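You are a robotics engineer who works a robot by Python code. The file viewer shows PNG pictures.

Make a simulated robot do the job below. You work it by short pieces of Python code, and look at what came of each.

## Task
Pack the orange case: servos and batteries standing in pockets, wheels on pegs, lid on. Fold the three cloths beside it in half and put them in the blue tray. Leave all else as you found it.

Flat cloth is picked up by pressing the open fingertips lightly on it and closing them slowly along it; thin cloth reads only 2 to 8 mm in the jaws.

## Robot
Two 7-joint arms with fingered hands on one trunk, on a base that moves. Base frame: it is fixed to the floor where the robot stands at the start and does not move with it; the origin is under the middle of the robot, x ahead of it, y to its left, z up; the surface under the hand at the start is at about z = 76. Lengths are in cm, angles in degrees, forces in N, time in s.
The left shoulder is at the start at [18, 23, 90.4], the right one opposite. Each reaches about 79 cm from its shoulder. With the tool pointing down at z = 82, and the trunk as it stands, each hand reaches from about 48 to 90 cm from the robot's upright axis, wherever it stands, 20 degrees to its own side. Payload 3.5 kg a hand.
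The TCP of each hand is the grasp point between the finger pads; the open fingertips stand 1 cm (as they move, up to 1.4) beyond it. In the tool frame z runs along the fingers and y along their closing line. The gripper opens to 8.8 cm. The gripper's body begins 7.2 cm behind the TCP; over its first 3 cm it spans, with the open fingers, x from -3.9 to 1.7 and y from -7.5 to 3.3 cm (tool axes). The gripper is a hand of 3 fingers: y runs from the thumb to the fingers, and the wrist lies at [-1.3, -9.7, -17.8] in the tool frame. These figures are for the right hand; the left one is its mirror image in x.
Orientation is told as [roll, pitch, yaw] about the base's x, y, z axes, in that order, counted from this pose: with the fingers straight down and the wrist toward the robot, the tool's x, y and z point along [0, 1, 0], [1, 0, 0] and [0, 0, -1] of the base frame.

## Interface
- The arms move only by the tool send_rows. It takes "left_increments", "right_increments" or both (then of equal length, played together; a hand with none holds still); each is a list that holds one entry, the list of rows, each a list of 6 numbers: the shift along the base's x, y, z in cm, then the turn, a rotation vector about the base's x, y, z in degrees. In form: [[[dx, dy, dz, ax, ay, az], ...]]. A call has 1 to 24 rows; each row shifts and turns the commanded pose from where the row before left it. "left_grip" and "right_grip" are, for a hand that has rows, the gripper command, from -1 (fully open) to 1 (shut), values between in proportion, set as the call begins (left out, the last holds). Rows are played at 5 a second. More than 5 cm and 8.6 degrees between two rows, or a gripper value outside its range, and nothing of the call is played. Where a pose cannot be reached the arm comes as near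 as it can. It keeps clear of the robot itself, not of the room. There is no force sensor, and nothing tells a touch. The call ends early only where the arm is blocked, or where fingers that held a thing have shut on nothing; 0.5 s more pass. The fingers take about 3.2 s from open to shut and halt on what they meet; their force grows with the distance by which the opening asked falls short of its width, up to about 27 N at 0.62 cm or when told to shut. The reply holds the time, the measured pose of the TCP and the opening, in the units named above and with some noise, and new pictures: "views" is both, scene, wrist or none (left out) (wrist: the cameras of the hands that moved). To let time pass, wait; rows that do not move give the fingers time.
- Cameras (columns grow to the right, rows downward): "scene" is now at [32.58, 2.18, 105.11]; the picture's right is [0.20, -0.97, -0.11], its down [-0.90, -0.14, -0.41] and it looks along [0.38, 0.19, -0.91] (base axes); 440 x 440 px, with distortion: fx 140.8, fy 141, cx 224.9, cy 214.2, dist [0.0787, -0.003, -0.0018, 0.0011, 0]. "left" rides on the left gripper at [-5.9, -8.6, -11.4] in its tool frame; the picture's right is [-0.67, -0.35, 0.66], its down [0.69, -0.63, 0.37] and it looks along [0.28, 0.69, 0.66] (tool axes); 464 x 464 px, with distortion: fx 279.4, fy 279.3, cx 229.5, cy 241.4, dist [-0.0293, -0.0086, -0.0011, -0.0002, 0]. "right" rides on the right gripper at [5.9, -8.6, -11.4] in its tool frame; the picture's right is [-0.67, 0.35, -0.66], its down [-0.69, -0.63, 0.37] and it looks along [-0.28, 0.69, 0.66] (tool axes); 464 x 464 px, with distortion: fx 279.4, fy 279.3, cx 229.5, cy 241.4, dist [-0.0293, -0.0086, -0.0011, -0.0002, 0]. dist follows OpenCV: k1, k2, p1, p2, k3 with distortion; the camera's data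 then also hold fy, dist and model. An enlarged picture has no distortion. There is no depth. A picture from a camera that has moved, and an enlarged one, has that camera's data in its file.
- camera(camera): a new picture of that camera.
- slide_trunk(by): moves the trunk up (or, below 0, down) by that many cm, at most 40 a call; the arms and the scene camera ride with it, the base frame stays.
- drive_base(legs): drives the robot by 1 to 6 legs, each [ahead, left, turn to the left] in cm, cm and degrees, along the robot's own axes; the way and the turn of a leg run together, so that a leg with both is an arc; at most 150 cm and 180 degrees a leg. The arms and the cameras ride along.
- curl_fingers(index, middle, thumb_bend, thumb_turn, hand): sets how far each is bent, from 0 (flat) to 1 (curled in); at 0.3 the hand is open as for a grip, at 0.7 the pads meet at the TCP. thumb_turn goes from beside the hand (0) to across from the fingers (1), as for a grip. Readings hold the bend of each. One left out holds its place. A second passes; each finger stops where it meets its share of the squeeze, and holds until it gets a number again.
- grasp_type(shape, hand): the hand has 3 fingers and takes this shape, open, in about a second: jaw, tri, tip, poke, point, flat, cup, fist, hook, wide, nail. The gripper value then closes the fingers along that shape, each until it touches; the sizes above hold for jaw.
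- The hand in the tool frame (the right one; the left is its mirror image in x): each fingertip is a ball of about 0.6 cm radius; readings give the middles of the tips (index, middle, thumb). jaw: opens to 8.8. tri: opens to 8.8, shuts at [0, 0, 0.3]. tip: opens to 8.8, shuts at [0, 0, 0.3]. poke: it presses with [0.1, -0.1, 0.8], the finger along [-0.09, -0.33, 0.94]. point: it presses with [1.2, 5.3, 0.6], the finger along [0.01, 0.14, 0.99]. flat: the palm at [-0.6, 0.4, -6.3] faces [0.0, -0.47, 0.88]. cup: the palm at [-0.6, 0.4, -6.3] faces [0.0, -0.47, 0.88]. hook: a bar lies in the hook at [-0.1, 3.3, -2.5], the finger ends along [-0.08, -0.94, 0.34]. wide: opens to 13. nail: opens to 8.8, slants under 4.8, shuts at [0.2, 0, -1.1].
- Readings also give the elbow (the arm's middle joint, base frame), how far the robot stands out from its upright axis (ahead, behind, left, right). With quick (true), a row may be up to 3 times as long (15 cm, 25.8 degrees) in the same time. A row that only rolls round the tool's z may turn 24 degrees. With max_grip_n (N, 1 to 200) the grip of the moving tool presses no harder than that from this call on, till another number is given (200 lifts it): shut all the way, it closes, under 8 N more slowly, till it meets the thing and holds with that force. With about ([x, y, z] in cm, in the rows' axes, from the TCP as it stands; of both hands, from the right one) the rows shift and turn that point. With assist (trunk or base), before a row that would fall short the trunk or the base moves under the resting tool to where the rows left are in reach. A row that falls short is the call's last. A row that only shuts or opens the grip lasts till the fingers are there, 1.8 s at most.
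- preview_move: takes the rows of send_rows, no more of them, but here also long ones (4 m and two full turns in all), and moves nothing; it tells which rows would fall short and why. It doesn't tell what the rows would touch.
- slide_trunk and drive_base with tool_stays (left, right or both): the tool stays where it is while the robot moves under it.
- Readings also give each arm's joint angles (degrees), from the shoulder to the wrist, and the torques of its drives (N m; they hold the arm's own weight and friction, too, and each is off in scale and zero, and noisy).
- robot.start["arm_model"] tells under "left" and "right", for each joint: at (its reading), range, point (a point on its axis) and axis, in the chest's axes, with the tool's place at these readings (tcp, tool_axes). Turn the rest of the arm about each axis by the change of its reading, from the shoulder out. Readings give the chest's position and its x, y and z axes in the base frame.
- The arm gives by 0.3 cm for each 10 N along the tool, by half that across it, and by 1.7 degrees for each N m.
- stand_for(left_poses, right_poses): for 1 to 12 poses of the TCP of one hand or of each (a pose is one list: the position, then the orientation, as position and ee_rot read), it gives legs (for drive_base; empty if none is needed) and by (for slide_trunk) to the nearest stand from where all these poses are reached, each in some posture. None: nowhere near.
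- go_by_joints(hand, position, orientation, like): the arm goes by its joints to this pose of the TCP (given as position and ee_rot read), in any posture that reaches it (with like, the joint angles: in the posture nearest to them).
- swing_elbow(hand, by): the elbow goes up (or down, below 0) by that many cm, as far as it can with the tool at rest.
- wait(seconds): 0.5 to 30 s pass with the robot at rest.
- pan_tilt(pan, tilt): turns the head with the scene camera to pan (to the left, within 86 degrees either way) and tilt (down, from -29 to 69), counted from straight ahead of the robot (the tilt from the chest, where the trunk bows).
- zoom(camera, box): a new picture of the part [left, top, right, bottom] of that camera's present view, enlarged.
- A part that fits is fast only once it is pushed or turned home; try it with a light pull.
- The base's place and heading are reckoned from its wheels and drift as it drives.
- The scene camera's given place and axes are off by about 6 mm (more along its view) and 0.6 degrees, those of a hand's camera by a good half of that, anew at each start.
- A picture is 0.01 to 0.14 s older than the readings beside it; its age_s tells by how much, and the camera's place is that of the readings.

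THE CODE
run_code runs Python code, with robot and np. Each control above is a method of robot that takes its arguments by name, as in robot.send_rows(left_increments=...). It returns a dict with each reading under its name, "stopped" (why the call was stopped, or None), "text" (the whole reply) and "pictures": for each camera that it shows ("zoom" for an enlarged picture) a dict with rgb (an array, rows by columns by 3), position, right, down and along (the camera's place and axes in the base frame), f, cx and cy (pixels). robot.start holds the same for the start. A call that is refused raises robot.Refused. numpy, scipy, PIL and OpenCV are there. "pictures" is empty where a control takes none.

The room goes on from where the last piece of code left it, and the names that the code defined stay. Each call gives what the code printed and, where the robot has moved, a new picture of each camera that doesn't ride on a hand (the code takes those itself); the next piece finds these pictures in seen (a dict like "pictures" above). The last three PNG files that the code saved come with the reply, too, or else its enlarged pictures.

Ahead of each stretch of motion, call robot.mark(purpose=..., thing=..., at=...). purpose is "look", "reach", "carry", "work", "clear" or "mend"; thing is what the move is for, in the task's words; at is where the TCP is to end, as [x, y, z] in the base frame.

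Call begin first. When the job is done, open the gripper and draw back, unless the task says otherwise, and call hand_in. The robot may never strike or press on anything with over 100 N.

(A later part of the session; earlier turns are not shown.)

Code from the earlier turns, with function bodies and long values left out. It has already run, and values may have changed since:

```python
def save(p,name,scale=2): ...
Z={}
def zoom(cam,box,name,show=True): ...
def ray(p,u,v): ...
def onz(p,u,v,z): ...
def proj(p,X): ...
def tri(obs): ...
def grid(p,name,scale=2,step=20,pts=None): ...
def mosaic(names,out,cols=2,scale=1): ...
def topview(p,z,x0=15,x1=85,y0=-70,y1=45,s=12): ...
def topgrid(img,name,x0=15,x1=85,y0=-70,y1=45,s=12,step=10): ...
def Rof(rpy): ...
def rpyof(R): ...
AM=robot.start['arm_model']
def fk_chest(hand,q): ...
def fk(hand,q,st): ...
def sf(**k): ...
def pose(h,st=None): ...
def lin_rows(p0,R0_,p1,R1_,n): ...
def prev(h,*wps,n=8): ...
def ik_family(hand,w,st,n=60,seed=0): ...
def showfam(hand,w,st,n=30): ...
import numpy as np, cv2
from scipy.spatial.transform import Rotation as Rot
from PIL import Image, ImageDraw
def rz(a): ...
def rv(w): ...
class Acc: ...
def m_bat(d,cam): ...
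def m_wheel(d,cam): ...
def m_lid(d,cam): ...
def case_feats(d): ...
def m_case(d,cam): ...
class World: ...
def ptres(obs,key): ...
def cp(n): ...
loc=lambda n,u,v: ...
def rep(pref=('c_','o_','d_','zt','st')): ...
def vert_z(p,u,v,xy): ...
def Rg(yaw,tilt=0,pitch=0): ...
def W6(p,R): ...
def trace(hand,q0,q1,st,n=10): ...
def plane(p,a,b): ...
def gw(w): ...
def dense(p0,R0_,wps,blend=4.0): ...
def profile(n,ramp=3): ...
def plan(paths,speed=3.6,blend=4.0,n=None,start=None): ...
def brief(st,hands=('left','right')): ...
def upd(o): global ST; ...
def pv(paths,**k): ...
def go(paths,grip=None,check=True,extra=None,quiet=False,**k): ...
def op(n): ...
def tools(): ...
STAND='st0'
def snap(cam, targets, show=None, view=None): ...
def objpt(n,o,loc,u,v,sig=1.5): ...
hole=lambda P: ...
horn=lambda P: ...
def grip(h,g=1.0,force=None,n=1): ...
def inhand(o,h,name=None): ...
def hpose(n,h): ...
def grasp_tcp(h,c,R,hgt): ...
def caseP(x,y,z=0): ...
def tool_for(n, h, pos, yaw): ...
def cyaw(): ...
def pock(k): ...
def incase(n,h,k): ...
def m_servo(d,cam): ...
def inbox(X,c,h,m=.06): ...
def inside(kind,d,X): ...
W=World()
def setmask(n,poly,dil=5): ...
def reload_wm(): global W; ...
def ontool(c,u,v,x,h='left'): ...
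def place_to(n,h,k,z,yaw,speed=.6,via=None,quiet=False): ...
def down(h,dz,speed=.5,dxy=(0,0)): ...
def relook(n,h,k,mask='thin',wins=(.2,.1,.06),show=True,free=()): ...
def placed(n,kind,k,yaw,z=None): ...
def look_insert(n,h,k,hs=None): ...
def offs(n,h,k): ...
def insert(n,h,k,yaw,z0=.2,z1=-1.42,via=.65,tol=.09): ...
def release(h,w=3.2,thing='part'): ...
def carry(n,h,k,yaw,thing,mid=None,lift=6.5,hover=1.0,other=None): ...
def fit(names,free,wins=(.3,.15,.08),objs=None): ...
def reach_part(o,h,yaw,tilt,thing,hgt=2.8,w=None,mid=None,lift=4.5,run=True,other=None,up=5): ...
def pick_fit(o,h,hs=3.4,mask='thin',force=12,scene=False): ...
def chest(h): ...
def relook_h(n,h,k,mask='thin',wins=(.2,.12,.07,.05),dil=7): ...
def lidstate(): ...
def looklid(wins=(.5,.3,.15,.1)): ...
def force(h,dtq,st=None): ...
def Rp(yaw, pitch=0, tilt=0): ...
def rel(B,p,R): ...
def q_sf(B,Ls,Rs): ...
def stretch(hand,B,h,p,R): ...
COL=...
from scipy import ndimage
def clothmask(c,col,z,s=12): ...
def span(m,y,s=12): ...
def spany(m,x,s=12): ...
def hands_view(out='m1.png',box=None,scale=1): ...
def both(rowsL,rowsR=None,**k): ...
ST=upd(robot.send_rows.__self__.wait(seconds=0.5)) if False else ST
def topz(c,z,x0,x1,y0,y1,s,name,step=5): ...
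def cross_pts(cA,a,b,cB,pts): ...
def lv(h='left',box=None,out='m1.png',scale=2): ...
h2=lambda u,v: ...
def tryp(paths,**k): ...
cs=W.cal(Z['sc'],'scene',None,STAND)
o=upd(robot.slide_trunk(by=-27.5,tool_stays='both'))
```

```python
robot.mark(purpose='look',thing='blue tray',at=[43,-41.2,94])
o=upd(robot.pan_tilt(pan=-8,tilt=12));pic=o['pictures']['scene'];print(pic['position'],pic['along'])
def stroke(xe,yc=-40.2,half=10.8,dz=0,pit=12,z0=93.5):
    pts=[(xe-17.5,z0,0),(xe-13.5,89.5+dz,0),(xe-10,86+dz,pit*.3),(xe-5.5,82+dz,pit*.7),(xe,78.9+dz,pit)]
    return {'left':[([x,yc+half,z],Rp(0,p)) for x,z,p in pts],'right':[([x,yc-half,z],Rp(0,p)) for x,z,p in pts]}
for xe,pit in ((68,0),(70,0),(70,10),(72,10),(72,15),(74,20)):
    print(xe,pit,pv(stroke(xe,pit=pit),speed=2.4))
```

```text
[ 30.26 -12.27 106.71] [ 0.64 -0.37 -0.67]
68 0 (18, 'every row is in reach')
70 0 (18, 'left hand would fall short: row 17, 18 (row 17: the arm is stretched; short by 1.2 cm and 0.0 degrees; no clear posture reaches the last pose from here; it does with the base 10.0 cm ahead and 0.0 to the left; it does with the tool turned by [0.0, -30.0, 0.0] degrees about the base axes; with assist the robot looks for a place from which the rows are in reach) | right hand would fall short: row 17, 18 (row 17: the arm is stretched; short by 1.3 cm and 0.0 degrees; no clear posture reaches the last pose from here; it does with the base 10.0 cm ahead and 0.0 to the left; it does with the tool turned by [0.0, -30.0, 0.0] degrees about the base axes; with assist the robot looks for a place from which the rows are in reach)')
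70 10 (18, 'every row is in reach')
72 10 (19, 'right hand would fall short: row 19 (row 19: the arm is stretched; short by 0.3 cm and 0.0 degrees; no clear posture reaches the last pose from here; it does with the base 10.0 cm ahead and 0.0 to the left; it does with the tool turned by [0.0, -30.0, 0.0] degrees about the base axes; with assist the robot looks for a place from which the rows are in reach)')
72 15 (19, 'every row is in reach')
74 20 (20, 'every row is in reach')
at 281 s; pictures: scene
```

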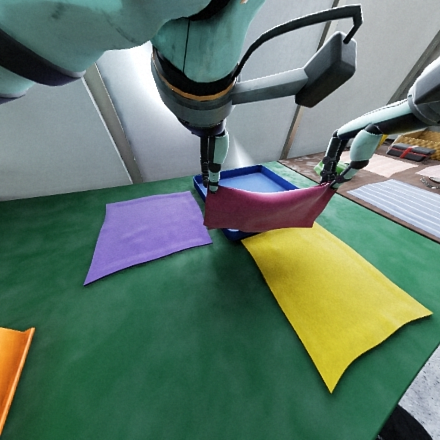

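```python
from scipy.interpolate import PchipInterpolator
from scipy.ndimage import gaussian_filter1d
def duo_state():
    (a,Ra),(b,Rb)=pose('left'),pose('right');d=a-b
    yaw=np.degrees(np.arctan2(-d[0],d[1]));pit=np.degrees(np.arcsin(np.clip(((Ra[:,2]+Rb[:,2])/2)@rz(yaw)[:,0],-1,1)))
    return np.r_[(a+b)/2,yaw,np.hypot(d[0],d[1])/2,pit]
def duo_pose(s,h):
    sg=1 if h=='left' else -1
    return s[:3]+sg*s[4]*rz(s[3])[:,1],Rp(s[3],s[5])
def duo_rows(wps,speed=2.4,blend=2.0):
    S=np.array([duo_state()]+[list(w) for w in wps],float)
    seg=np.linalg.norm(np.diff(S[:,:3],axis=0),axis=1)+np.abs(np.diff(S[:,3]))*0.19+np.abs(np.diff(S[:,5]))*.05+1e-3
    s=np.r_[0,np.cumsum(seg)];L=s[-1];ss=np.linspace(0,L,400)
    D=np.stack([np.interp(ss,s,S[:,k]) for k in range(6)],1)
    m=int(4*blend/L*400)+1;m=min(m,398)
    E=np.r_[2*D[0]-D[m:0:-1],D,2*D[-1]-D[-2:-m-2:-1]];D=gaussian_filter1d(E,blend/L*400,axis=0)[m:-m]
    n=1
    while np.diff(profile(n)).max()*L>speed:n+=1
    u=profile(n);Q=np.stack([np.interp(u*L,ss,D[:,k]) for k in range(6)],1);rows={}
    for h in('left','right'):
        p0,R0=pose(h);q0,Q0=duo_pose(Q[0],h);dp=p0-q0;dr=Rot.from_matrix(R0@Q0.T).as_rotvec()
        P=[];Rs=[]
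        for i in range(n+1):
            p,R=duo_pose(Q[i],h);P.append(p+dp*(1-u[i]));Rs.append(Rot.from_rotvec(dr*(1-u[i]))*Rot.from_matrix(R))
        rows[h]=[list(map(float,np.r_[P[i+1]-P[i],(Rs[i+1]*Rs[i].inv()).as_rotvec(degrees=True)])) for i in range(n)]
    return rows,Q
def duo_pv(rows):
    n=len(rows['left']);k=(n+23)//24;R={}
    for h in rows:
        r=[]
        for i in range(0,n,k):
            c=np.array(rows[h][i:i+k]);rot=Rot.identity()
            for x in c: rot=Rot.from_rotvec(x[3:],degrees=True)*rot
            r.append(list(map(float,np.r_[c[:,:3].sum(0),rot.as_rotvec(degrees=True)])))
        R[h+'_increments']=[r]
    return ' | '.join(l for l in robot.preview_move(**R)['text'].split('\n') if 'fingertips' not in l)
def duo(wps,speed=2.4,blend=2.0,**k):
    rows,Q=duo_rows(wps,speed,blend);t=duo_pv(rows)
    if 'every row is in reach' not in t: raise RuntimeError(t)
    n=len(rows['left']);nc=(n+23)//24;cut=np.linspace(0,n,nc+1).round().astype(int)
    for i in range(nc):
        o=upd(robot.send_rows(**{h+'_increments':[r[cut[i]:cut[i+1]]] for h,r in rows.items()},**(k if i==0 else {})))
        if o['stopped']: print(o['text']);raise RuntimeError('stopped')
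    print(brief(o));return o
print(duo_state())
xe=70.3;yc=-40.3
wps=[(53,yc,93.6,0,10.75,0),(xe-14.3,yc,89,0,10.8,0),(xe-10.5,yc,85.3,0,10.8,3),(xe-6,yc,81.8,0,10.85,7),(xe,yc,79.2,0,10.9,11)]
rows,Q=duo_rows(wps,2.2,1.5);print(np.round(Q,1));print(duo_pv(rows))
```

```text
[ 46.55 -31.11  94.03 -19.54  10.62   0.05]
[[ 46.6 -31.1  94.  -19.5  10.6   0.1]
 [ 46.8 -31.5  94.  -18.8  10.6   0. ]
 [ 47.3 -32.2  94.  -17.2  10.6   0. ]
 [ 48.2 -33.4  93.9 -14.6  10.6   0. ]
 [ 49.1 -34.7  93.9 -11.9  10.7   0. ]
 [ 50.  -36.   93.8  -9.1  10.7   0. ]
 [ 50.9 -37.3  93.7  -6.4  10.7   0. ]
 [ 51.8 -38.6  93.7  -3.7  10.7   0. ]
 [ 52.7 -39.7  93.4  -1.3  10.7   0. ]
 [ 53.8 -40.2  92.3  -0.2  10.8   0. ]
 [ 54.9 -40.3  90.7  -0.   10.8   0. ]
 [ 56.1 -40.3  89.   -0.   10.8   0.4]
 [ 57.5 -40.3  87.5   0.   10.8   1.2]
 [ 59.  -40.3  86.1   0.   10.8   2.4]
 [ 60.5 -40.3  84.8   0.   10.8   3.7]
 [ 62.1 -40.3  83.5   0.   10.8   5. ]
 [ 63.7 -40.3  82.3   0.   10.8   6.4]
 [ 65.5 -40.3  81.3   0.   10.9   7.8]
 [ 67.3 -40.3  80.5   0.   10.9   9. ]
 [ 68.9 -40.3  79.8   0.   10.9  10.1]
 [ 69.9 -40.3  79.4   0.   10.9  10.8]
 [ 70.3 -40.3  79.2   0.   10.9  11. ]]
every row is in reach
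at 281 s; pictures: scene
```

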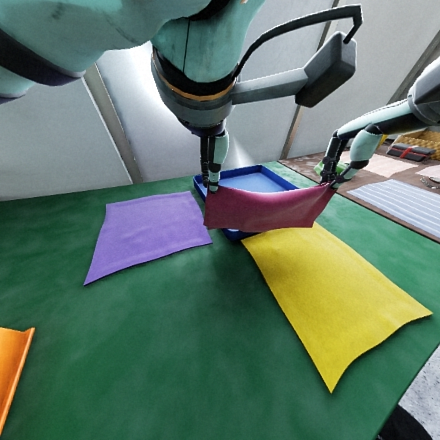

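```python
robot.mark(purpose='carry',thing='pink cloth',at=[xe,yc-10.9,79.2])
wps[0]=(53,yc,94.5,0,10.75,0)
o=duo(wps,2.2,1.5)
print(o['left_fingertips'],o['right_fingertips'])
hands_view(box=[100,100,459,459])
zoom('scene',[170,120,330,280],'sc',False);mosaic(['sc'],'a.png',1,2)
```

```text
t=285.7 stopped=None
 left p=[70.44, -29.43, 79.13] r=[-0.2, -10.9, -0.1] w=0.0 q=[126, 15, -69, 40, 72, -98, 103] el=[45.7, -1.5, 91.1]
 right p=[70.48, -51.21, 79.15] r=[0.1, -11.0, -0.2] w=0.05 q=[104, 39, -12, 39, 69, -78, 7] el=[31.1, -43.4, 85.4]
[[-0.66, 0.03, 0.33], [0.86, 0.05, 0.34], [-0.02, -1.33, 0.31]] [[0.63, 0.01, 0.26], [-0.93, -0.09, 0.46], [0.01, -1.73, 0.26]]
at 286 s; pictures: scene, m1.png, a.png
```

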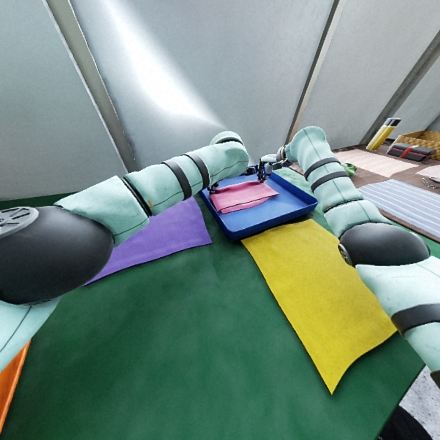

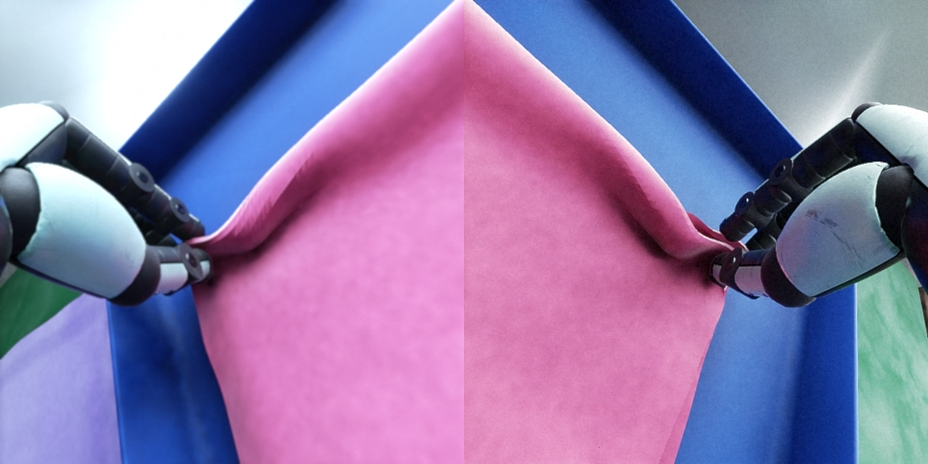

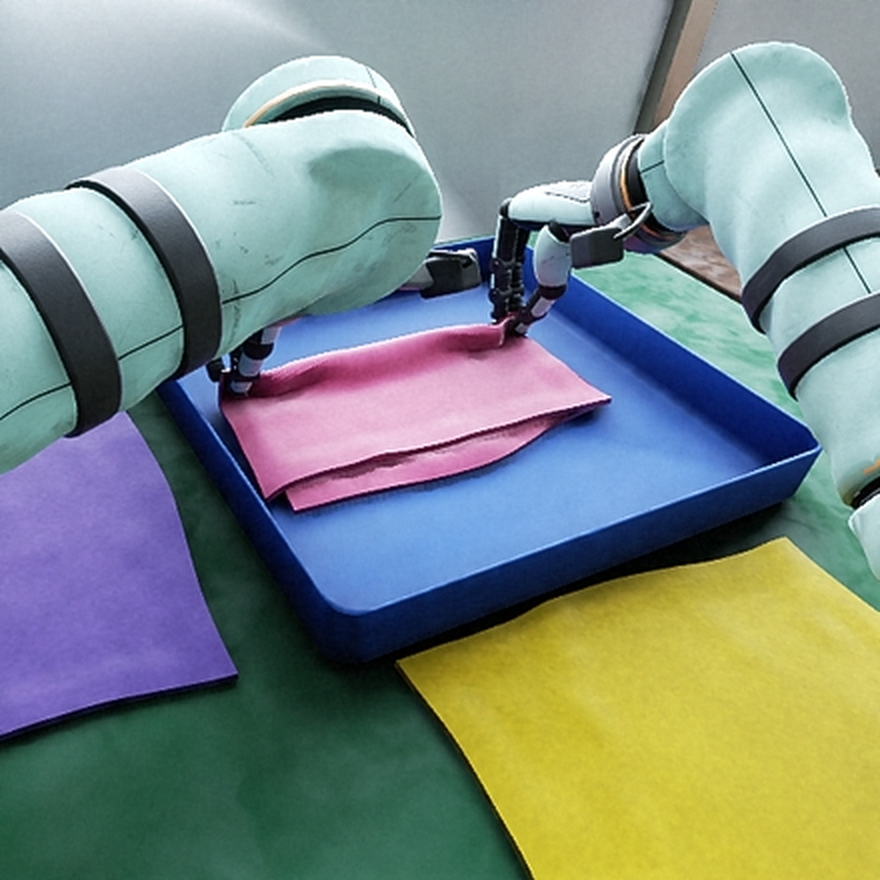

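```python
zoom('scene',[200,165,290,255],'tr',False);ct=W.cal(Z['tr'],'scene',None,STAND)
topz(ct,77.0,48,80,-60,-24,24,'a.png',step=2)
```

```text
at 286 s; pictures: a.png
```

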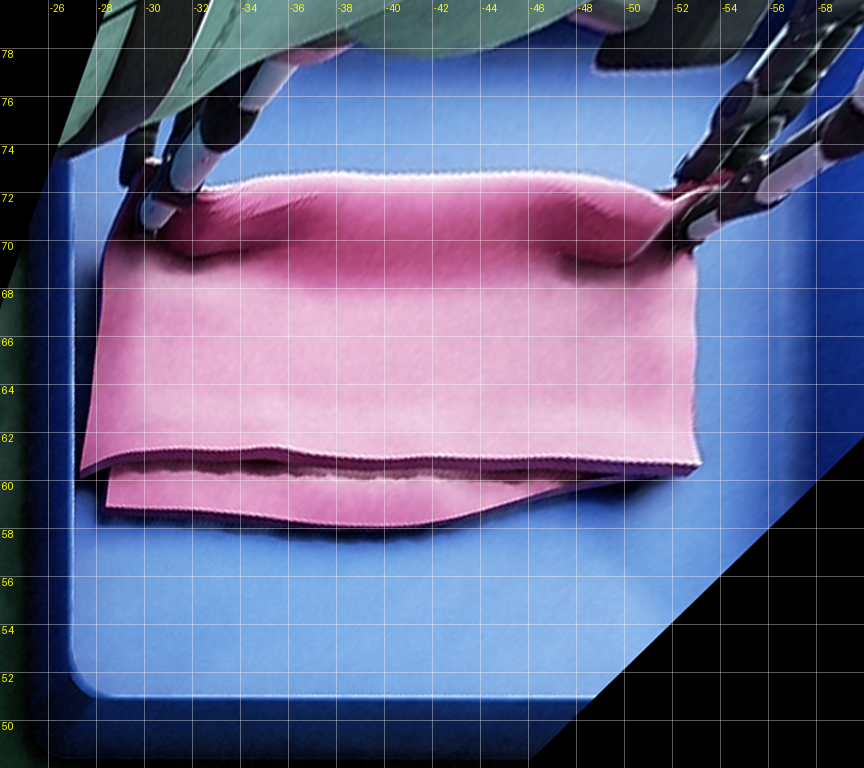

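```python
robot.mark(purpose='clear',thing='pink cloth',at=[68,-51.2,85])
o=both([[-.3,0,-.1,0,0,0],[-.5,0,-.1,0,0,0]])
g=gw(4.4)
o=both([[0,0,0,0,0,0]]*5+[[0,0,.15,0,0,0],[0,0,.3,0,0,0],[0,0,.5,0,0,0],[-.1,0,.8,0,0,0],[-.3,0,1.2,0,0,0],[-.5,0,1.4,0,0,0],[-.5,0,1.2,0,0,0],[-.3,0,.6,0,0,0]],left_grip=g,right_grip=g)
hands_view(box=[100,100,459,459])
zoom('scene',[200,165,290,255],'tr',False);ct=W.cal(Z['tr'],'scene',None,STAND);mosaic(['tr'],'m2.png',1,2)
B=[-3.5,1.6,-19.8]
for h in (0,6,9,12,15,18):
    print(h,'purple',stretch('left',B,h,[64.5,1.5,77],Rp(-3)),stretch('right',B,h,[63.3,-20.8,77],Rp(-3)),' yellow',stretch('left',B,h,[35.7,-28.5,77],Rp(-4)),stretch('right',B,h,[34,-50.8,77],Rp(-4)))
```

```text
t=287.0 stopped=None
 left p=[69.44, -29.36, 79.04] r=[-0.2, -11.0, -0.1] w=0.0 q=[125, 16, -69, 45, 73, -101, 107] el=[46.3, -0.8, 90.9]
 right p=[69.46, -51.24, 78.98] r=[0.1, -11.1, -0.2] w=0.07 q=[101, 40, -11, 45, 70, -81, 10] el=[30.2, -44.3, 84.0]
t=290.8 stopped=None
 left p=[67.69, -29.35, 85.16] r=[-0.3, -11.0, -0.2] w=4.3 q=[130, 17, -65, 47, 77, -109, 108] el=[45.8, -0.9, 93.8]
 right p=[67.72, -51.27, 85.1] r=[0.1, -11.1, -0.2] w=4.25 q=[105, 43, -10, 49, 73, -90, 16] el=[30.0, -45.0, 86.4]
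0 purple 36.8 48.5  yellow 44.1 31.7
6 purple 40.4 51.8  yellow 45.8 34.8
9 purple 42.6 53.8  yellow 47.2 36.9
12 purple 45.0 55.9  yellow 48.9 39.2
15 purple 47.5 58.1  yellow 50.7 41.7
18 purple 50.0 60.3  yellow 52.6 44.2
at 291 s; pictures: scene, m1.png, m2.png
```

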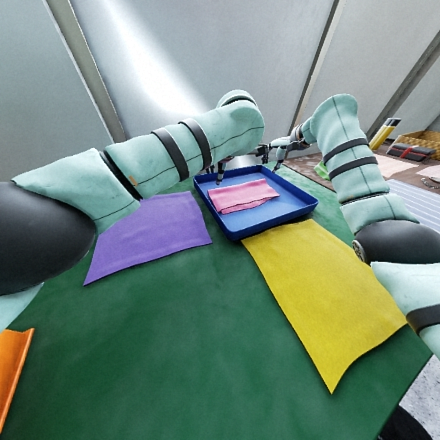

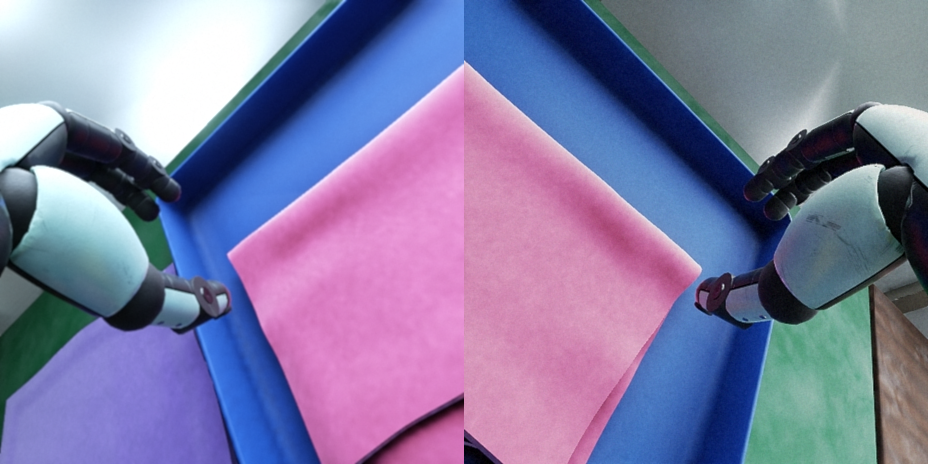

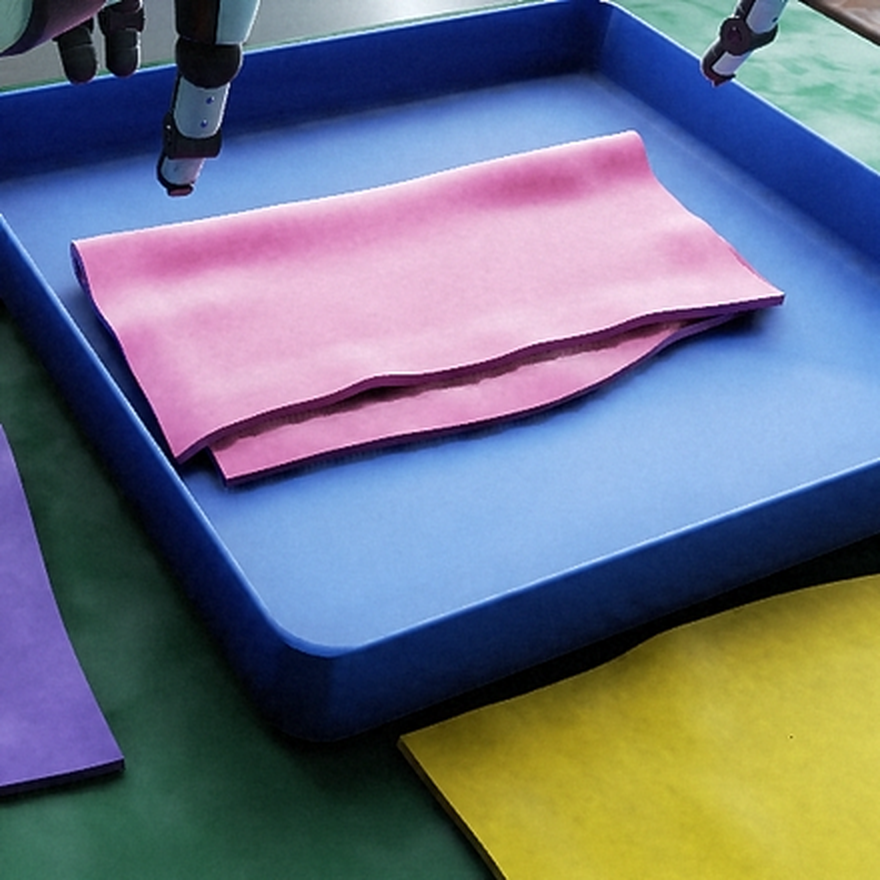

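```python
zoom('left',[150,200,459,459],'l',False);zoom('right',[0,200,309,459],'r',False)
cl=W.cal(Z['l'],'left',None,STAND);cr=W.cal(Z['r'],'right',None,STAND)
for nm,uv,z in [('top L',(176,457),77.0),('bot L',(229,479),76.8),('top mid',(500,355),77.35),('bot mid',(520,405),76.8),('top R',(783,294),77.2)]:
    print(nm,onz(ct,*h2(*uv),z))
hl=W.cal(Z['hv_left'],'left',None,STAND);hr=W.cal(Z['hv_right'],'right',None,STAND)
print('crease L',tri([(ct,*h2(75,243)),(hl,228,255)]),'crease R',tri([(ct,*h2(636,132)),(hr,701-464,268)]))
zoom('scene',[70,160,230,320],'pu',False);cp=W.cal(Z['pu'],'scene',None,STAND)
topz(cp,76.45,46,82,-28,8,24,'a.png',step=2)
```

```text
top L [ 60.19 -27.37  77.  ]
bot L [ 58.79 -28.56  76.8 ]
top mid [ 60.28 -39.85  77.35]
bot mid [ 58.23 -39.38  76.8 ]
top R [ 59.45 -52.36  77.2 ]
crease L (array([ 71.12, -28.32,  78.2 ]), [0.03, 0.03]) crease R (array([ 69.82, -52.91,  78.76]), [0.21, 0.21])
at 291 s; pictures: a.png
```

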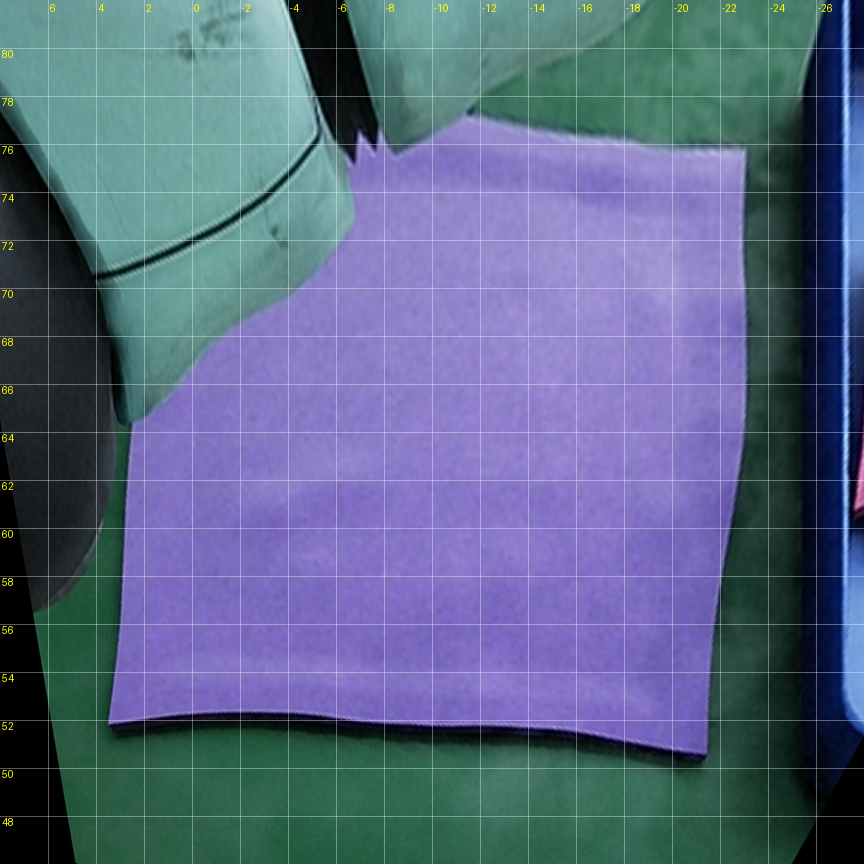

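```python
robot.mark(purpose='reach',thing='purple cloth',at=[63.3,-21.6,77])
o=upd(robot.slide_trunk(by=7))
print(brief(o),o['chest position'],o['trunk travel left (down, up)'])
def swivel(h,st=None):
    st=st or ST;C=np.array(st['chest axes']).T;sg=1 if h=='left' else -1
    sh=C@[5.1,23*sg,2.4]+st['chest position'];p,R=pose(h);wr=p+R@[1.3*sg,-9.7,-17.8];e=np.array(st[h+'_elbow'])
    a=(wr-sh)/np.linalg.norm(wr-sh);off=(e-sh)-a*((e-sh)@a);up=np.array([0,0,1.])-a*a[2];up/=np.linalg.norm(up)
    return np.round(sh,1),round(np.linalg.norm(wr-sh),1),round(np.linalg.norm(off),1),round(np.degrees(np.arcsin(off@up/np.linalg.norm(off))))
print(swivel('left'),swivel('right'))
```

```text
t=292.2 stopped=None
 left p=[67.11, -29.22, 94.85] r=[-0.7, -12.6, 0.1] w=4.3 q=[122, 3, -42, 23, 50, -97, 90] el=[38.4, -3.7, 102.7]
 right p=[67.51, -51.26, 94.25] r=[-0.2, -12.3, 0.2] w=4.25 q=[111, 35, -5, 17, 64, -75, -5] el=[28.6, -39.7, 102.3] [4.84, -1.62, 98.72] [-7.4, 38.1]
(array([18. , 18.1, 99. ]), np.float64(59.2), np.float64(3.3), -36) (array([  2.3, -25.2,  99. ]), np.float64(59.7), np.float64(2.2), -74)
at 292 s; pictures: scene
```

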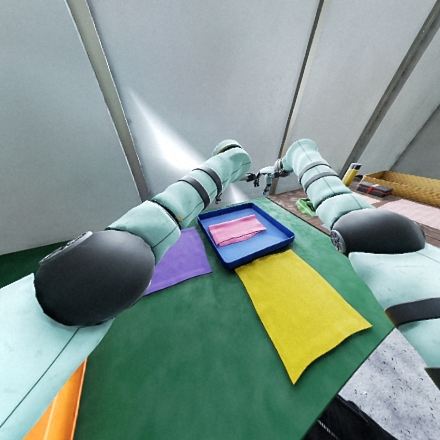

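```python
def simik(h,q,st,poses,w=None):
    q=np.array(q,float);out=[];Wi=np.diag(1/np.array(w if w is not None else np.ones(7),float))
    for P,Rt in poses:
        for it in range(30):
            t,R,p,a=fk(h,q,st);e=np.r_[np.array(P)-t,15*Rot.from_matrix(Rt@R.T).as_rotvec()]
            if np.linalg.norm(e)<0.02:break
            J=np.r_[np.cross(a,t-p).T,15*a.T];dq=Wi@J.T@np.linalg.solve(J@Wi@J.T+1*np.eye(6),e);dq*=min(1,0.1/np.abs(dq).max());q=q+np.degrees(dq)
        out.append((q.copy(),fk(h,q,st)[2][3]))
    return out
st0={'chest position':[8.58,-2.95,89.91],'chest axes':[[0.8086,-0.2919,-0.5109],[0.3402,0.9404,0.0012],[0.4801,-0.1747,0.8596]]}
for h,q,qe in (('left',[136.8,38.8,-57.8,94.7,125.4,-138.0,132.3],'[126,15,-69,40,72,-98,103] el 45.7,-1.5,91.1'),('right',[108.7,80.2,-29.9,113.0,130.6,-133.8,103.4],'[104,39,-12,39,69,-78,7] el 31.1,-43.4,85.4')):
    r=simik(h,q,st0,[duo_pose(s,h) for s in Q]);print(h,np.round(r[-1][0]),np.round(r[-1][1],1),qe)
def simpath(h,wp,n=40,st=None):
    st=st or ST;s,X,sl,L=dense(*pose(h),wp,3);ss=np.linspace(0,L,n);P=np.stack([np.interp(ss,s,X[:,k]) for k in range(3)],1)
    return simik(h,st[h+'_joint angles'],st,list(zip(P,sl(ss).as_matrix())))
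for h,wp in (('left',[([64.4,1.2,84],Rp(-3)),([64.4,1.2,77],Rp(-3))]),('right',[([63.3,-21.6,85],Rp(-3)),([63.3,-21.6,77],Rp(-3))])):
    r=simpath(h,wp)
    for q,e in r[::6]+[r[-1]]: print(h,np.round(q),np.round(e,1))
```

```text
left [127.  14. -70.  37.  73. -97. 101.] [45.4 -2.2 91.5] [126,15,-69,40,72,-98,103] el 45.7,-1.5,91.1
right [107.  38. -11.  35.  68. -78.   5.] [ 31.6 -43.   86.2] [104,39,-12,39,69,-78,7] el 31.1,-43.4,85.4
left [128.  -0. -43.  11.  50. -90.  85.] [ 36.4  -5.4 104.5]
left [142. -11. -40. -33.  52. -63.  58.] [ 28.4  -8.8 108.5]
left [147. -12. -35. -51.  55. -52.  41.] [ 26.5  -8.7 110.4]
left [151.  -9. -30. -64.  58. -43.  26.] [ 26.5  -7.7 112.5]
left [152.  -4. -25. -74.  61. -36.  10.] [ 28.   -5.8 115. ]
left [153.   5. -20. -81.  62. -29.  -6.] [ 30.5  -2.7 117.4]
left [149.  10. -14. -84.  64. -19. -18.] [ 33.6  -0.8 116.9]
left [145.  11. -11. -84.  64. -13. -23.] [ 35.5  -0.2 115.8]
right [114.  34.  -6.  11.  63. -72.  -8.] [ 28.9 -39.2 103.9]
right [131.  27.  -9. -22.  61. -57. -21.] [ 28.9 -33.  111.2]
right [137.  20. -10. -35.  60. -50. -21.] [ 28.8 -28.4 113.4]
right [141.  13. -10. -42.  60. -46. -18.] [ 28.6 -24.1 114.1]
right [143.   5. -11. -46.  59. -44. -12.] [ 28.2 -19.8 113.8]
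right [144.  -2. -12. -48.  59. -44.  -4.] [ 27.7 -16.  112.7]
right [140.  -5. -12. -48.  59. -38.  -6.] [ 28.6 -15.2 110.2]
right [137.  -6. -11. -48.  59. -34.  -8.] [ 29.3 -15.4 108.6]
at 292 s; pictures: none, as the robot has not moved
```

```python
def simik(h,q,st,poses,w=None):
    q=np.array(q,float);out=[];rg=np.array(AM[h]['range']);rg[3,0]=14
    # work relative to the first pose so the model's own offset does not matter
    t,R,p,a=fk(h,q,st);off=t-np.array(poses[0][0]) if np.linalg.norm(t-np.array(poses[0][0]))<1.2 else np.zeros(3)
    for P,Rt in poses:
        for it in range(30):
            t,R,p,a=fk(h,q,st);e=np.r_[np.array(P)+off-t,15*Rot.from_matrix(Rt@R.T).as_rotvec()]
            if np.linalg.norm(e)<0.02:break
            J=np.r_[np.cross(a,t-p).T,15*a.T];dq=J.T@np.linalg.solve(J@J.T+1*np.eye(6),e);dq*=min(1,0.1/np.abs(dq).max());q=np.clip(q+np.degrees(dq),rg[:,0],rg[:,1])
        out.append((q.copy(),fk(h,q,st)[2][3]))
    return out
for h,wp in (('left',[([63,-22,93],Rp(-3,5)),([64.4,1.2,84],Rp(-3)),([64.4,1.2,77],Rp(-3))]),('right',[([62.5,-44,92.5],Rp(-3,5)),([63.3,-21.6,85],Rp(-3)),([63.3,-21.6,77],Rp(-3))])):
    r=simpath(h,wp)
    for q,e in r[::6]+[r[-1]]: print(h,np.round(q),np.round(e,1))
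```

```text
left [123.   3. -42.  23.  50. -97.  90.] [ 38.6  -4.  102.6]
left [ 106.   14.  -33.   60.   62. -127.  104.] [44.   2.1 96. ]
left [  96.   19.  -27.   77.   71. -143.  110.] [45.4  6.2 91.4]
left [  87.   24.  -22.   89.   77. -150.  113.] [46.  10.6 87.7]
left [  79.   30.  -18.   98.   82. -152.  112.] [45.8 15.3 84.9]
left [  71.   35.  -13.  104.   83. -150.  107.] [44.9 20.1 82.7]
left [  63.   36.  -12.  106.   73. -138.   97.] [42.8 22.7 79.8]
left [  59.   36.  -13.  106.   67. -131.   93.] [41.8 23.6 78.5]
right [112.  35.  -6.  16.  64. -74.  -6.] [ 28.9 -39.8 102.5]
right [ 95.  34.  -5.  54.  67. -99.  25.] [ 27.9 -41.7  93.8]
right [  91.   30.   -7.   66.   68. -109.   39.] [ 28.  -40.5  90.8]
right [  89.   25.  -11.   71.   66. -112.   47.] [ 28.8 -38.1  89.1]
right [  89.   19.  -14.   73.   64. -113.   54.] [ 29.6 -35.3  88. ]
right [  89.   14.  -18.   72.   60. -113.   59.] [ 30.2 -32.3  87.3]
right [  84.   12.  -22.   71.   55. -106.   58.] [ 29.2 -31.9  84.7]
right [  82.   12.  -24.   71.   52. -101.   56.] [ 28.5 -32.   83.3]
at 292 s; pictures: none, as the robot has not moved
```

```python
def nullswing(h,q,st,dz):
    q=np.array(q,float);t0,R0,p,a=fk(h,q,st);z0=p[3][2];rg=np.array(AM[h]['range'])
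    for k in range(600):
        t,R,p,a=fk(h,q,st)
        if (p[3][2]-z0-dz)*np.sign(dz)>=0:break
        J=np.r_[np.cross(a,t-p).T,15*a.T];nv=np.linalg.svd(J)[2][-1]
        ez=sum(nv[i]*np.cross(a[i],p[3]-p[i])[2] for i in range(3))
        if abs(ez)<.3:break
        e=np.r_[t0-t,15*Rot.from_matrix(R0@R.T).as_rotvec()]
        q=q+np.degrees(nv*np.sign(ez*dz)*0.01+np.linalg.pinv(J)@e)
    return q
def clear(h,q,st):
    t,R,p,a=fk(h,q,st);sh,el=p[1],p[3];wr=t+R@[1.3*(1 if h=='left' else -1),-9.7,-17.8]
    P=np.r_[np.linspace(sh,el,12),np.linspace(el,wr,12)]
    def box(lo,hi): return np.linalg.norm(np.maximum(0,np.maximum(np.array(lo)-P,P-np.array(hi))),axis=1).min()-5.5
    return round(min(box([19.2,-200,0],[86,60,76]),box([28,7,0],[47.6,35,82.3]),box([35,15,0],[41,27,84.8]),box([49,-58,0],[80,-25,80])),1)
def seq(h,wps,q,st,p0):
    s,X,sl,L=dense(*p0,wps,3);n=max(8,int(L/1.5));ss=np.linspace(0,L,n);P=np.stack([np.interp(ss,s,X[:,k]) for k in range(3)],1)
    r=simik(h,q,st,list(zip(P,sl(ss).as_matrix())));t=fk(h,r[-1][0],st)[0]
    return r[-1][0],r[-1][1],min(clear(h,x[0],st) for x in r),round(float(np.linalg.norm(t-wps[-1][0])),1)
def whole(dl,dr,st=None):
    st=st or ST
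    for h,dz in (('left',dl),('right',dr)):
        D=lambda *s:duo_pose(np.array(s,float),h)
        legs=[('out',[D(62.5,-32,92,-3,11.3,4)]),('swing',dz),('purple',[D(63.85,-10.2,85,-3,11.4,0),D(63.85,-10.2,77,-3,11.4,0)]),('lift',[D(63,-11,94,-3,11,0)]),
          ('tray',[D(53,-36,95,0,11,0),D(52.5,-41,92,0,11,3),D(57,-41,85.5,0,11,8),D(66.5,-41,80,0,11,15)]),('up',[D(62,-41,87,0,11,10)]),('yellow',[D(42,-40,87,-4,11.4,0),D(34.9,-39.7,84,-4,11.4,0),D(34.9,-39.7,77,-4,11.4,0)]),('lift',[D(38,-40,95,-2,11,0)]),('tray',[D(50,-41,95,0,11,0),D(54,-41,86.5,0,11,4),D(63,-41,81,0,11,8)])]
        q=st[h+'_joint angles'];p0=pose(h)
        for nm,w in legs:
            if nm=='swing': q=nullswing(h,q,st,w);print(h,nm,np.round(q),np.round(fk(h,q,st)[2][3],1));continue
            q,e,c,err=seq(h,w,q,st,p0);p0=w[-1];print(h,nm,np.round(q),np.round(e,1),'clear',c,'err',err)
whole(13,13)
```

```text
left out [ 100.   16.  -29.   71.   69. -138.  109.] [44.9  4.4 93. ] clear 5.5 err 0.7
left swing [ 124.   35.  -79.   72.   97. -105.  114.] [ 46.3   9.3 106.1]
left purple [ 99.  71. -80. 108.  79. -86. 110.] [46.2 30.  99.7] clear 8.4 err 0.7
left lift [ 119.   73.  -75.  103.  105. -104.  107.] [ 45.1  29.  107.3] clear 8.4 err 0.7
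left tray [117.   6. -93.  34.  77. -82. 109.] [40.3 -2.8 97.9] clear 8.5 err 0.7
left up [125.  13. -87.  48.  89. -96. 115.] [ 41.5  -0.9 103. ] clear 8.5 err 0.7
left yellow [ 129.    8.  -94.   91.  108. -109.  163.] [ 39.2  -3.  104.4] clear 12.2 err 0.7
left lift [ 145.   17.  -84.   81.  129. -120.  151.] [ 37.3   0.  113.9] clear 12.6 err 0.7
left tray [119.  10. -88.  43.  84. -90. 112.] [41.4 -1.5 99.4] clear 10.9 err 0.7
right out [  91.   32.   -5.   65.   70. -109.   36.] [ 27.5 -41.5  91.5] clear 10.0 err 0.7
right swing [115.  59. -78.  66. 106. -67.  37.] [ 22.4 -47.5 104.5]
right purple [113.  35. -89.  72.  85. -62.  74.] [ 30.  -38.3  99.8] clear 8.9 err 0.7
right lift [127.  40. -83.  70. 106. -79.  68.] [ 28.3 -38.  108.2] clear 8.9 err 0.7
right tray [ 98.  50. -69.  42. 109. -42.  -2.] [ 24.3 -46.6  95.6] clear 8.5 err 0.7
right up [104.  62. -72.  58. 109. -54.  13.] [ 20.6 -49.8 100.4] clear 8.5 err 0.7
right yellow [ 91. 109. -85. 121.  87. -38.  39.] [ -2.4 -54.6 105. ] clear 12.7 err 0.7
right lift [109. 106. -71. 109. 122. -74.  35.] [ -0.6 -54.3 106.8] clear 12.7 err 0.7
right tray [ 99.  57. -70.  51. 107. -51.   9.] [ 22.2 -48.6  97.2] clear 11.1 err 0.7
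at 292 s; pictures: none, as the robot has not moved
```

```python
robot.mark(purpose='reach',thing='purple cloth',at=[63.3,-21.6,77])
o=duo([(62.5,-32,92,-3,11.3,4)],speed=3.6,blend=1)
print(swivel('left'),swivel('right'))
for h,zt_ in (('left',105),('right',103)):
    o=upd(robot.swing_elbow(hand=h,by=float(zt_-ST[h+'_elbow'][2])));print(brief(o,[h]),swivel(h))
```

```text
t=294.0 stopped=None
 left p=[62.8, -20.43, 92.35] r=[-0.3, -4.5, -2.8] w=4.3 q=[100, 17, -30, 73, 70, -139, 110] el=[44.8, 5.1, 93.2]
 right p=[61.46, -43.04, 92.39] r=[-0.1, -4.4, -3.1] w=4.25 q=[90, 31, -3, 67, 68, -111, 37] el=[27.3, -40.9, 91.1]
(array([17.8, 18.2, 99.1]), np.float64(51.0), np.float64(15.8), -46) (array([  2.2, -25.1,  99.1]), np.float64(52.7), np.float64(14.7), -67)
t=295.4 stopped=None
 left p=[62.78, -20.46, 92.34] r=[-0.3, -4.5, -2.8] w=4.3 q=[121, 35, -74, 74, 95, -109, 116] el=[46.3, 9.8, 105.1] (array([17.9, 18.2, 99. ]), np.float64(51.0), np.float64(15.2), 3)
t=296.9 stopped=None
 right p=[61.41, -43.0, 92.42] r=[-0.1, -4.4, -3.3] w=4.25 q=[111, 59, -70, 68, 102, -72, 40] el=[21.9, -47.7, 103.4] (array([  2.2, -25.1,  99.1]), np.float64(52.6), np.float64(14.1), -4)
at 297 s; pictures: scene
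```

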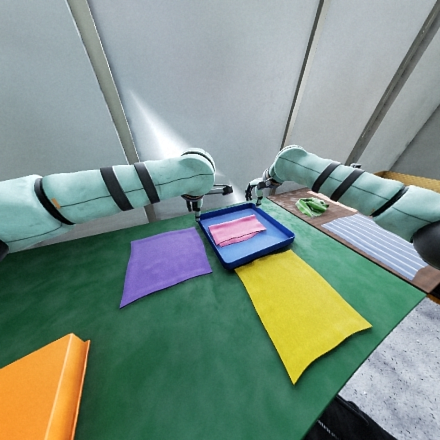

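```python
zoom('scene',[110,205,225,320],'pu',False);cp=W.cal(Z['pu'],'scene',None,STAND)
def outline(c,col,x0,x1,y0,y1,z=76.45,s=20):
    t=topview(c,z,x0,x1,y0,y1,s);hsv=cv2.cvtColor(t,cv2.COLOR_RGB2HSV).astype(int);m=COL[col](hsv[...,0],hsv[...,1],hsv[...,2])
    m=ndimage.binary_opening(m,iterations=2);lab,n=ndimage.label(m);m=ndimage.binary_fill_holes(lab==1+np.argmax(ndimage.sum(m,lab,range(1,n+1))))
    I,J=np.nonzero(m);X=x1-I/s;Y=y1-J/s
    cor={k:(round(X[i],2),round(Y[i],2)) for k,i in dict(NL=np.argmax(-X+Y),NR=np.argmax(-X-Y),FR=np.argmax(X-Y),FL=np.argmax(X+Y)).items()}
    xl=(cor['NL'][0]+cor['FL'][0])/2;xr=(cor['NR'][0]+cor['FR'][0])/2
    print(cor);print('left mid',round(xl,2),[round(Y[abs(X-xl-d)<.1].max(),2) for d in(-3,0,3)],'right mid',round(xr,2),[round(Y[abs(X-xr-d)<.1].min(),2) for d in(-3,0,3)])
outline(cp,'purple',46,82,-24.5,8)
topz(cp,76.45,46,82,-28,8,24,'a.png',step=2)
```

```text
{'NL': (np.float64(51.9), np.float64(3.4)), 'NR': (np.float64(50.65), np.float64(-21.35)), 'FR': (np.float64(75.55), np.float64(-22.8)), 'FL': (np.float64(76.75), np.float64(1.65))}
left mid 64.32 [np.float64(2.65), np.float64(2.4), np.float64(2.0)] right mid 63.1 [np.float64(-22.35), np.float64(-22.8), np.float64(-23.0)]
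at 297 s; pictures: a.png
```

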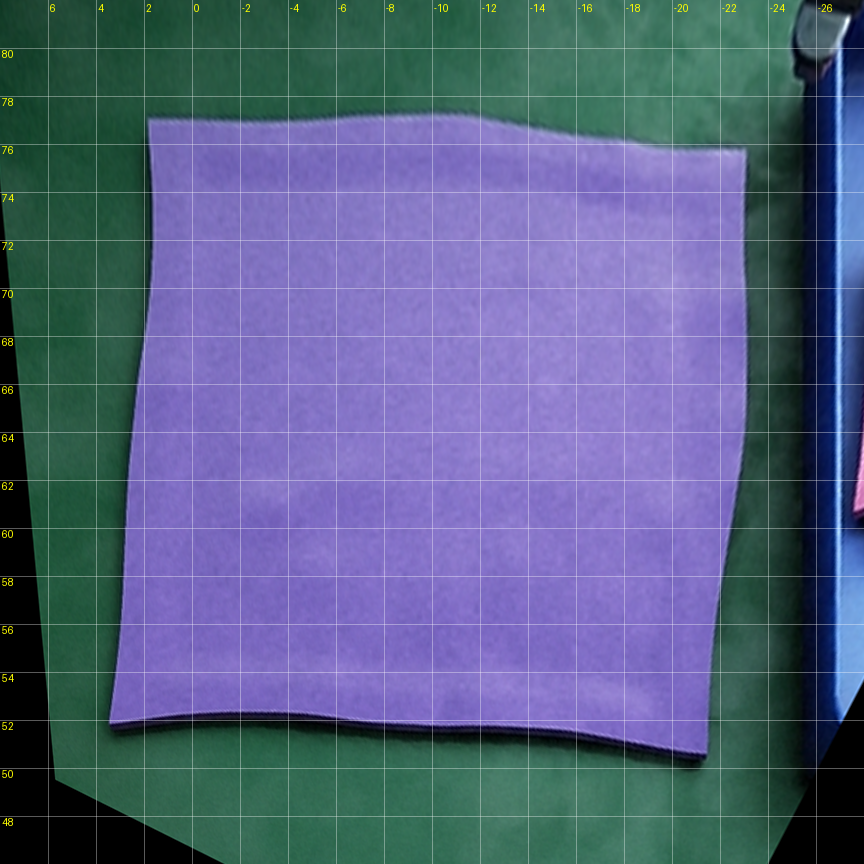

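```python
robot.mark(purpose='reach',thing='purple cloth',at=[63.25,-21.5,77])
o=duo([(63.8,-13,86,-3,11.3,0),(63.83,-10.22,83.5,-3,11.3,0),(63.83,-10.22,80,-3,11.3,0)],speed=3.6,blend=1.5)
print(swivel('left'),swivel('right'))
zoom('left',[100,60,459,459],'l',False);zoom('right',[0,60,359,459],'r',False)
cl=W.cal(Z['l'],'left',None,STAND);cr=W.cal(Z['r'],'right',None,STAND)
topz(cl,76.45,56,80,-8,8,30,'m1.png',step=2);topz(cr,76.45,56,80,-28,-12,30,'m2.png',step=2)
a,b=Image.open('m1.png'),Image.open('m2.png');M=Image.new('RGB',(a.width*2,a.height));M.paste(a,(0,0));M.paste(b,(a.width,0));M.save('m1.png');import os;os.remove('m2.png')
```

```text
t=300.3 stopped=None
 left p=[64.54, 0.95, 79.96] r=[0.2, -0.2, -3.3] w=4.3 q=[97, 70, -72, 107, 83, -93, 109] el=[46.0, 30.2, 99.3]
 right p=[63.3, -21.56, 79.93] r=[-0.2, -0.1, -3.0] w=4.25 q=[111, 35, -81, 72, 85, -69, 72] el=[29.5, -38.5, 99.6]
(array([17.9, 18.3, 99.1]), np.float64(40.2), np.float64(21.9), 2) (array([  2.2, -24.9,  99.2]), np.float64(51.4), np.float64(15.0), 5)
at 300 s; pictures: scene, m1.png
```

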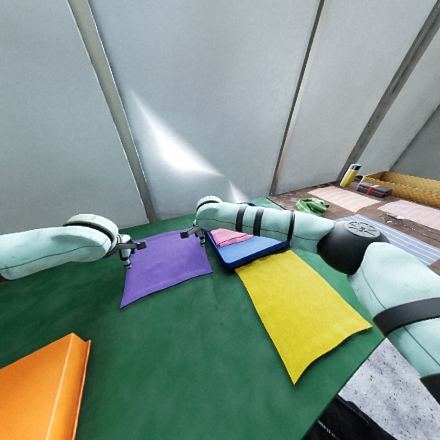

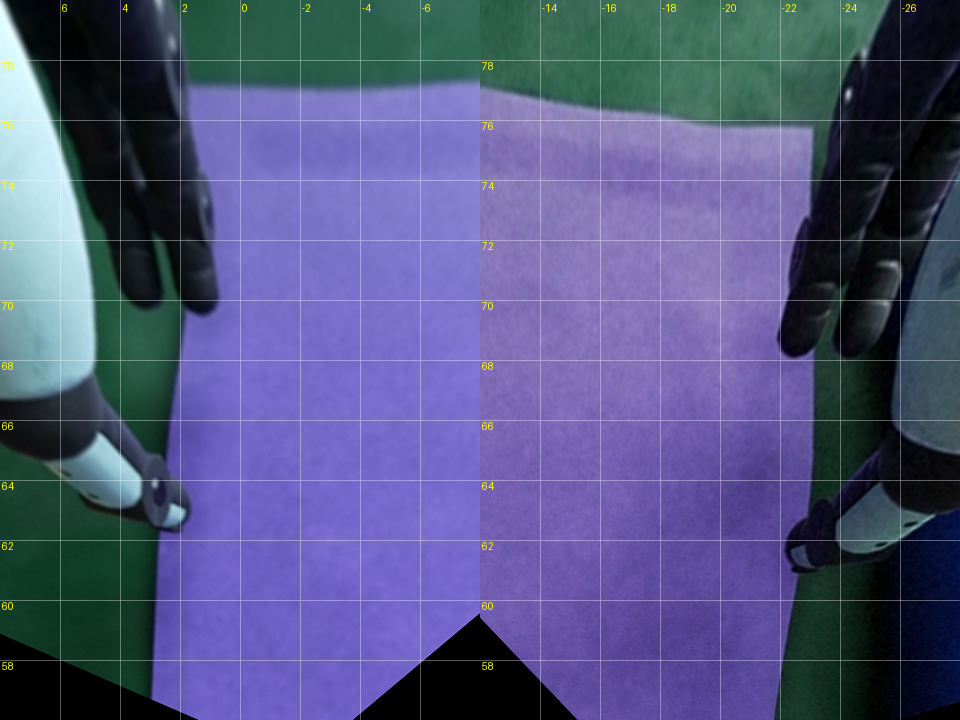

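```python
robot.mark(purpose='reach',thing='purple cloth',at=[63.22,-21.5,77])
o=go({'left':[([64.5,0.95,77.0],Rp(-4))],'right':[([63.22,-21.5,77.0],Rp(-4))]},speed=1.1)
o=both([[0]*6]*16,left_grip=1,right_grip=1,max_grip_n=6)
print(o['left_fingertips'],o['right_fingertips'])
hands_view(box=[130,180,350,400])
zoom('scene',[110,205,225,320],'pu',False);mosaic(['pu'],'a.png',1,2)
```

```text
t=301.8 stopped=None
 left p=[64.46, 0.94, 77.23] r=[-0.1, 0.3, -3.9] w=4.32 q=[94, 69, -74, 106, 79, -88, 108] el=[46.0, 30.1, 98.3]
 right p=[63.17, -21.53, 77.27] r=[-0.1, 0.1, -3.9] w=4.32 q=[108, 34, -82, 71, 82, -68, 74] el=[29.6, -38.2, 98.1]
  err left [-0.04 -0.01  0.23] [-0.08  0.31  0.1 ]
  err right [-0.05 -0.03  0.27] [-0.09  0.11  0.1 ]
t=307.5 stopped=None
 left p=[64.52, 0.93, 77.2] r=[-0.2, 0.1, -3.8] w=1.99 q=[94, 69, -74, 106, 78, -88, 108] el=[46.0, 30.1, 98.2]
 right p=[63.24, -21.46, 77.31] r=[0.0, 0.1, -3.7] w=0.38 q=[108, 34, -82, 71, 82, -68, 73] el=[29.6, -38.2, 98.1]
[[-0.5, 1.47, 0.26], [0.91, 1.82, 0.22], [-0.11, -0.88, 0.08]] [[0.5, 0.23, 0.27], [-0.9, 0.29, 0.35], [0.01, -1.5, 0.18]]
at 308 s; pictures: scene, m1.png, a.png
```

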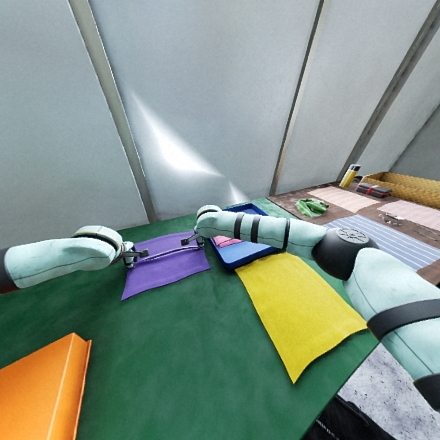

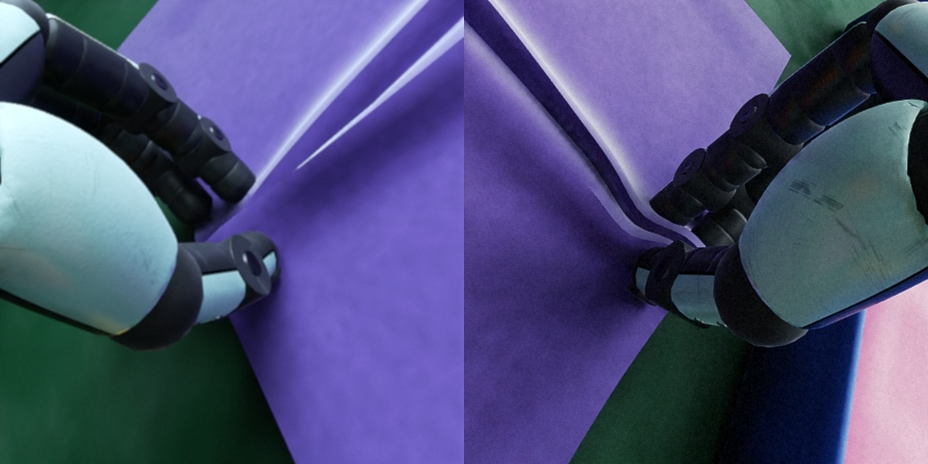

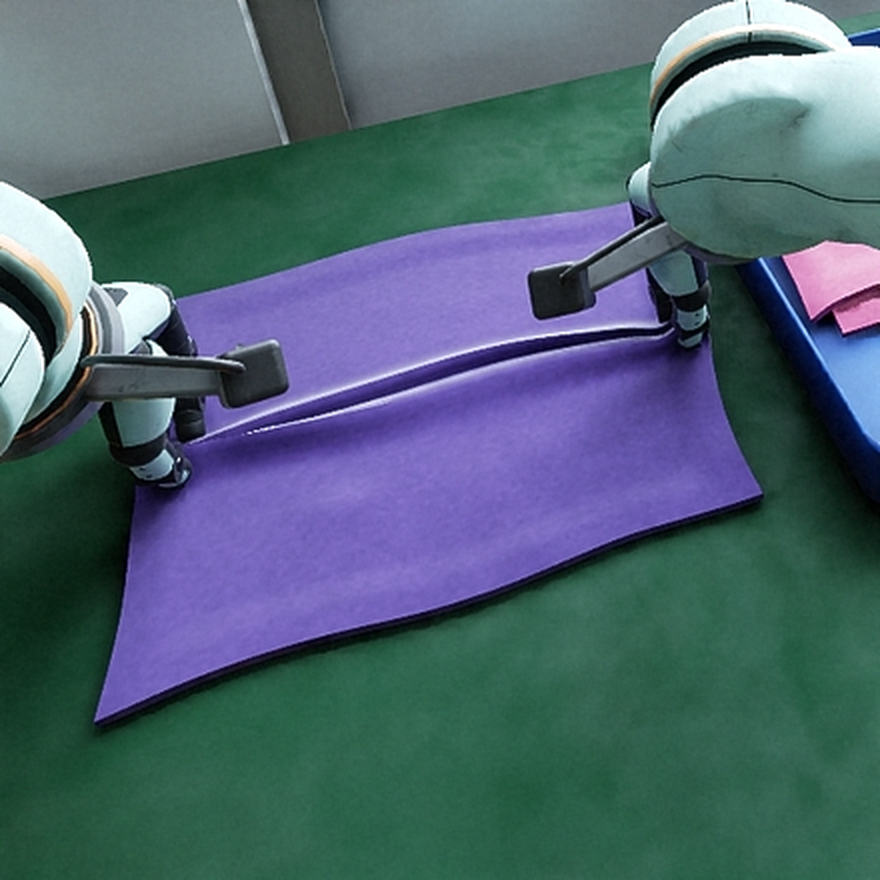

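```python
zoom('left',[200,245,290,335],'hv_left',False);zoom('right',[169,245,259,335],'hv_right',False);mosaic(['hv_left','hv_right'],'m1.png',2,1)
print(ST['left_bend'],ST['left_joint torques'])
```

```text
[0.63, 0.6, 0.63, 1.0] [10.55, 3.92, 4.51, 0.38, 0.53, -0.07, -0.07]
at 308 s; pictures: m1.png
```

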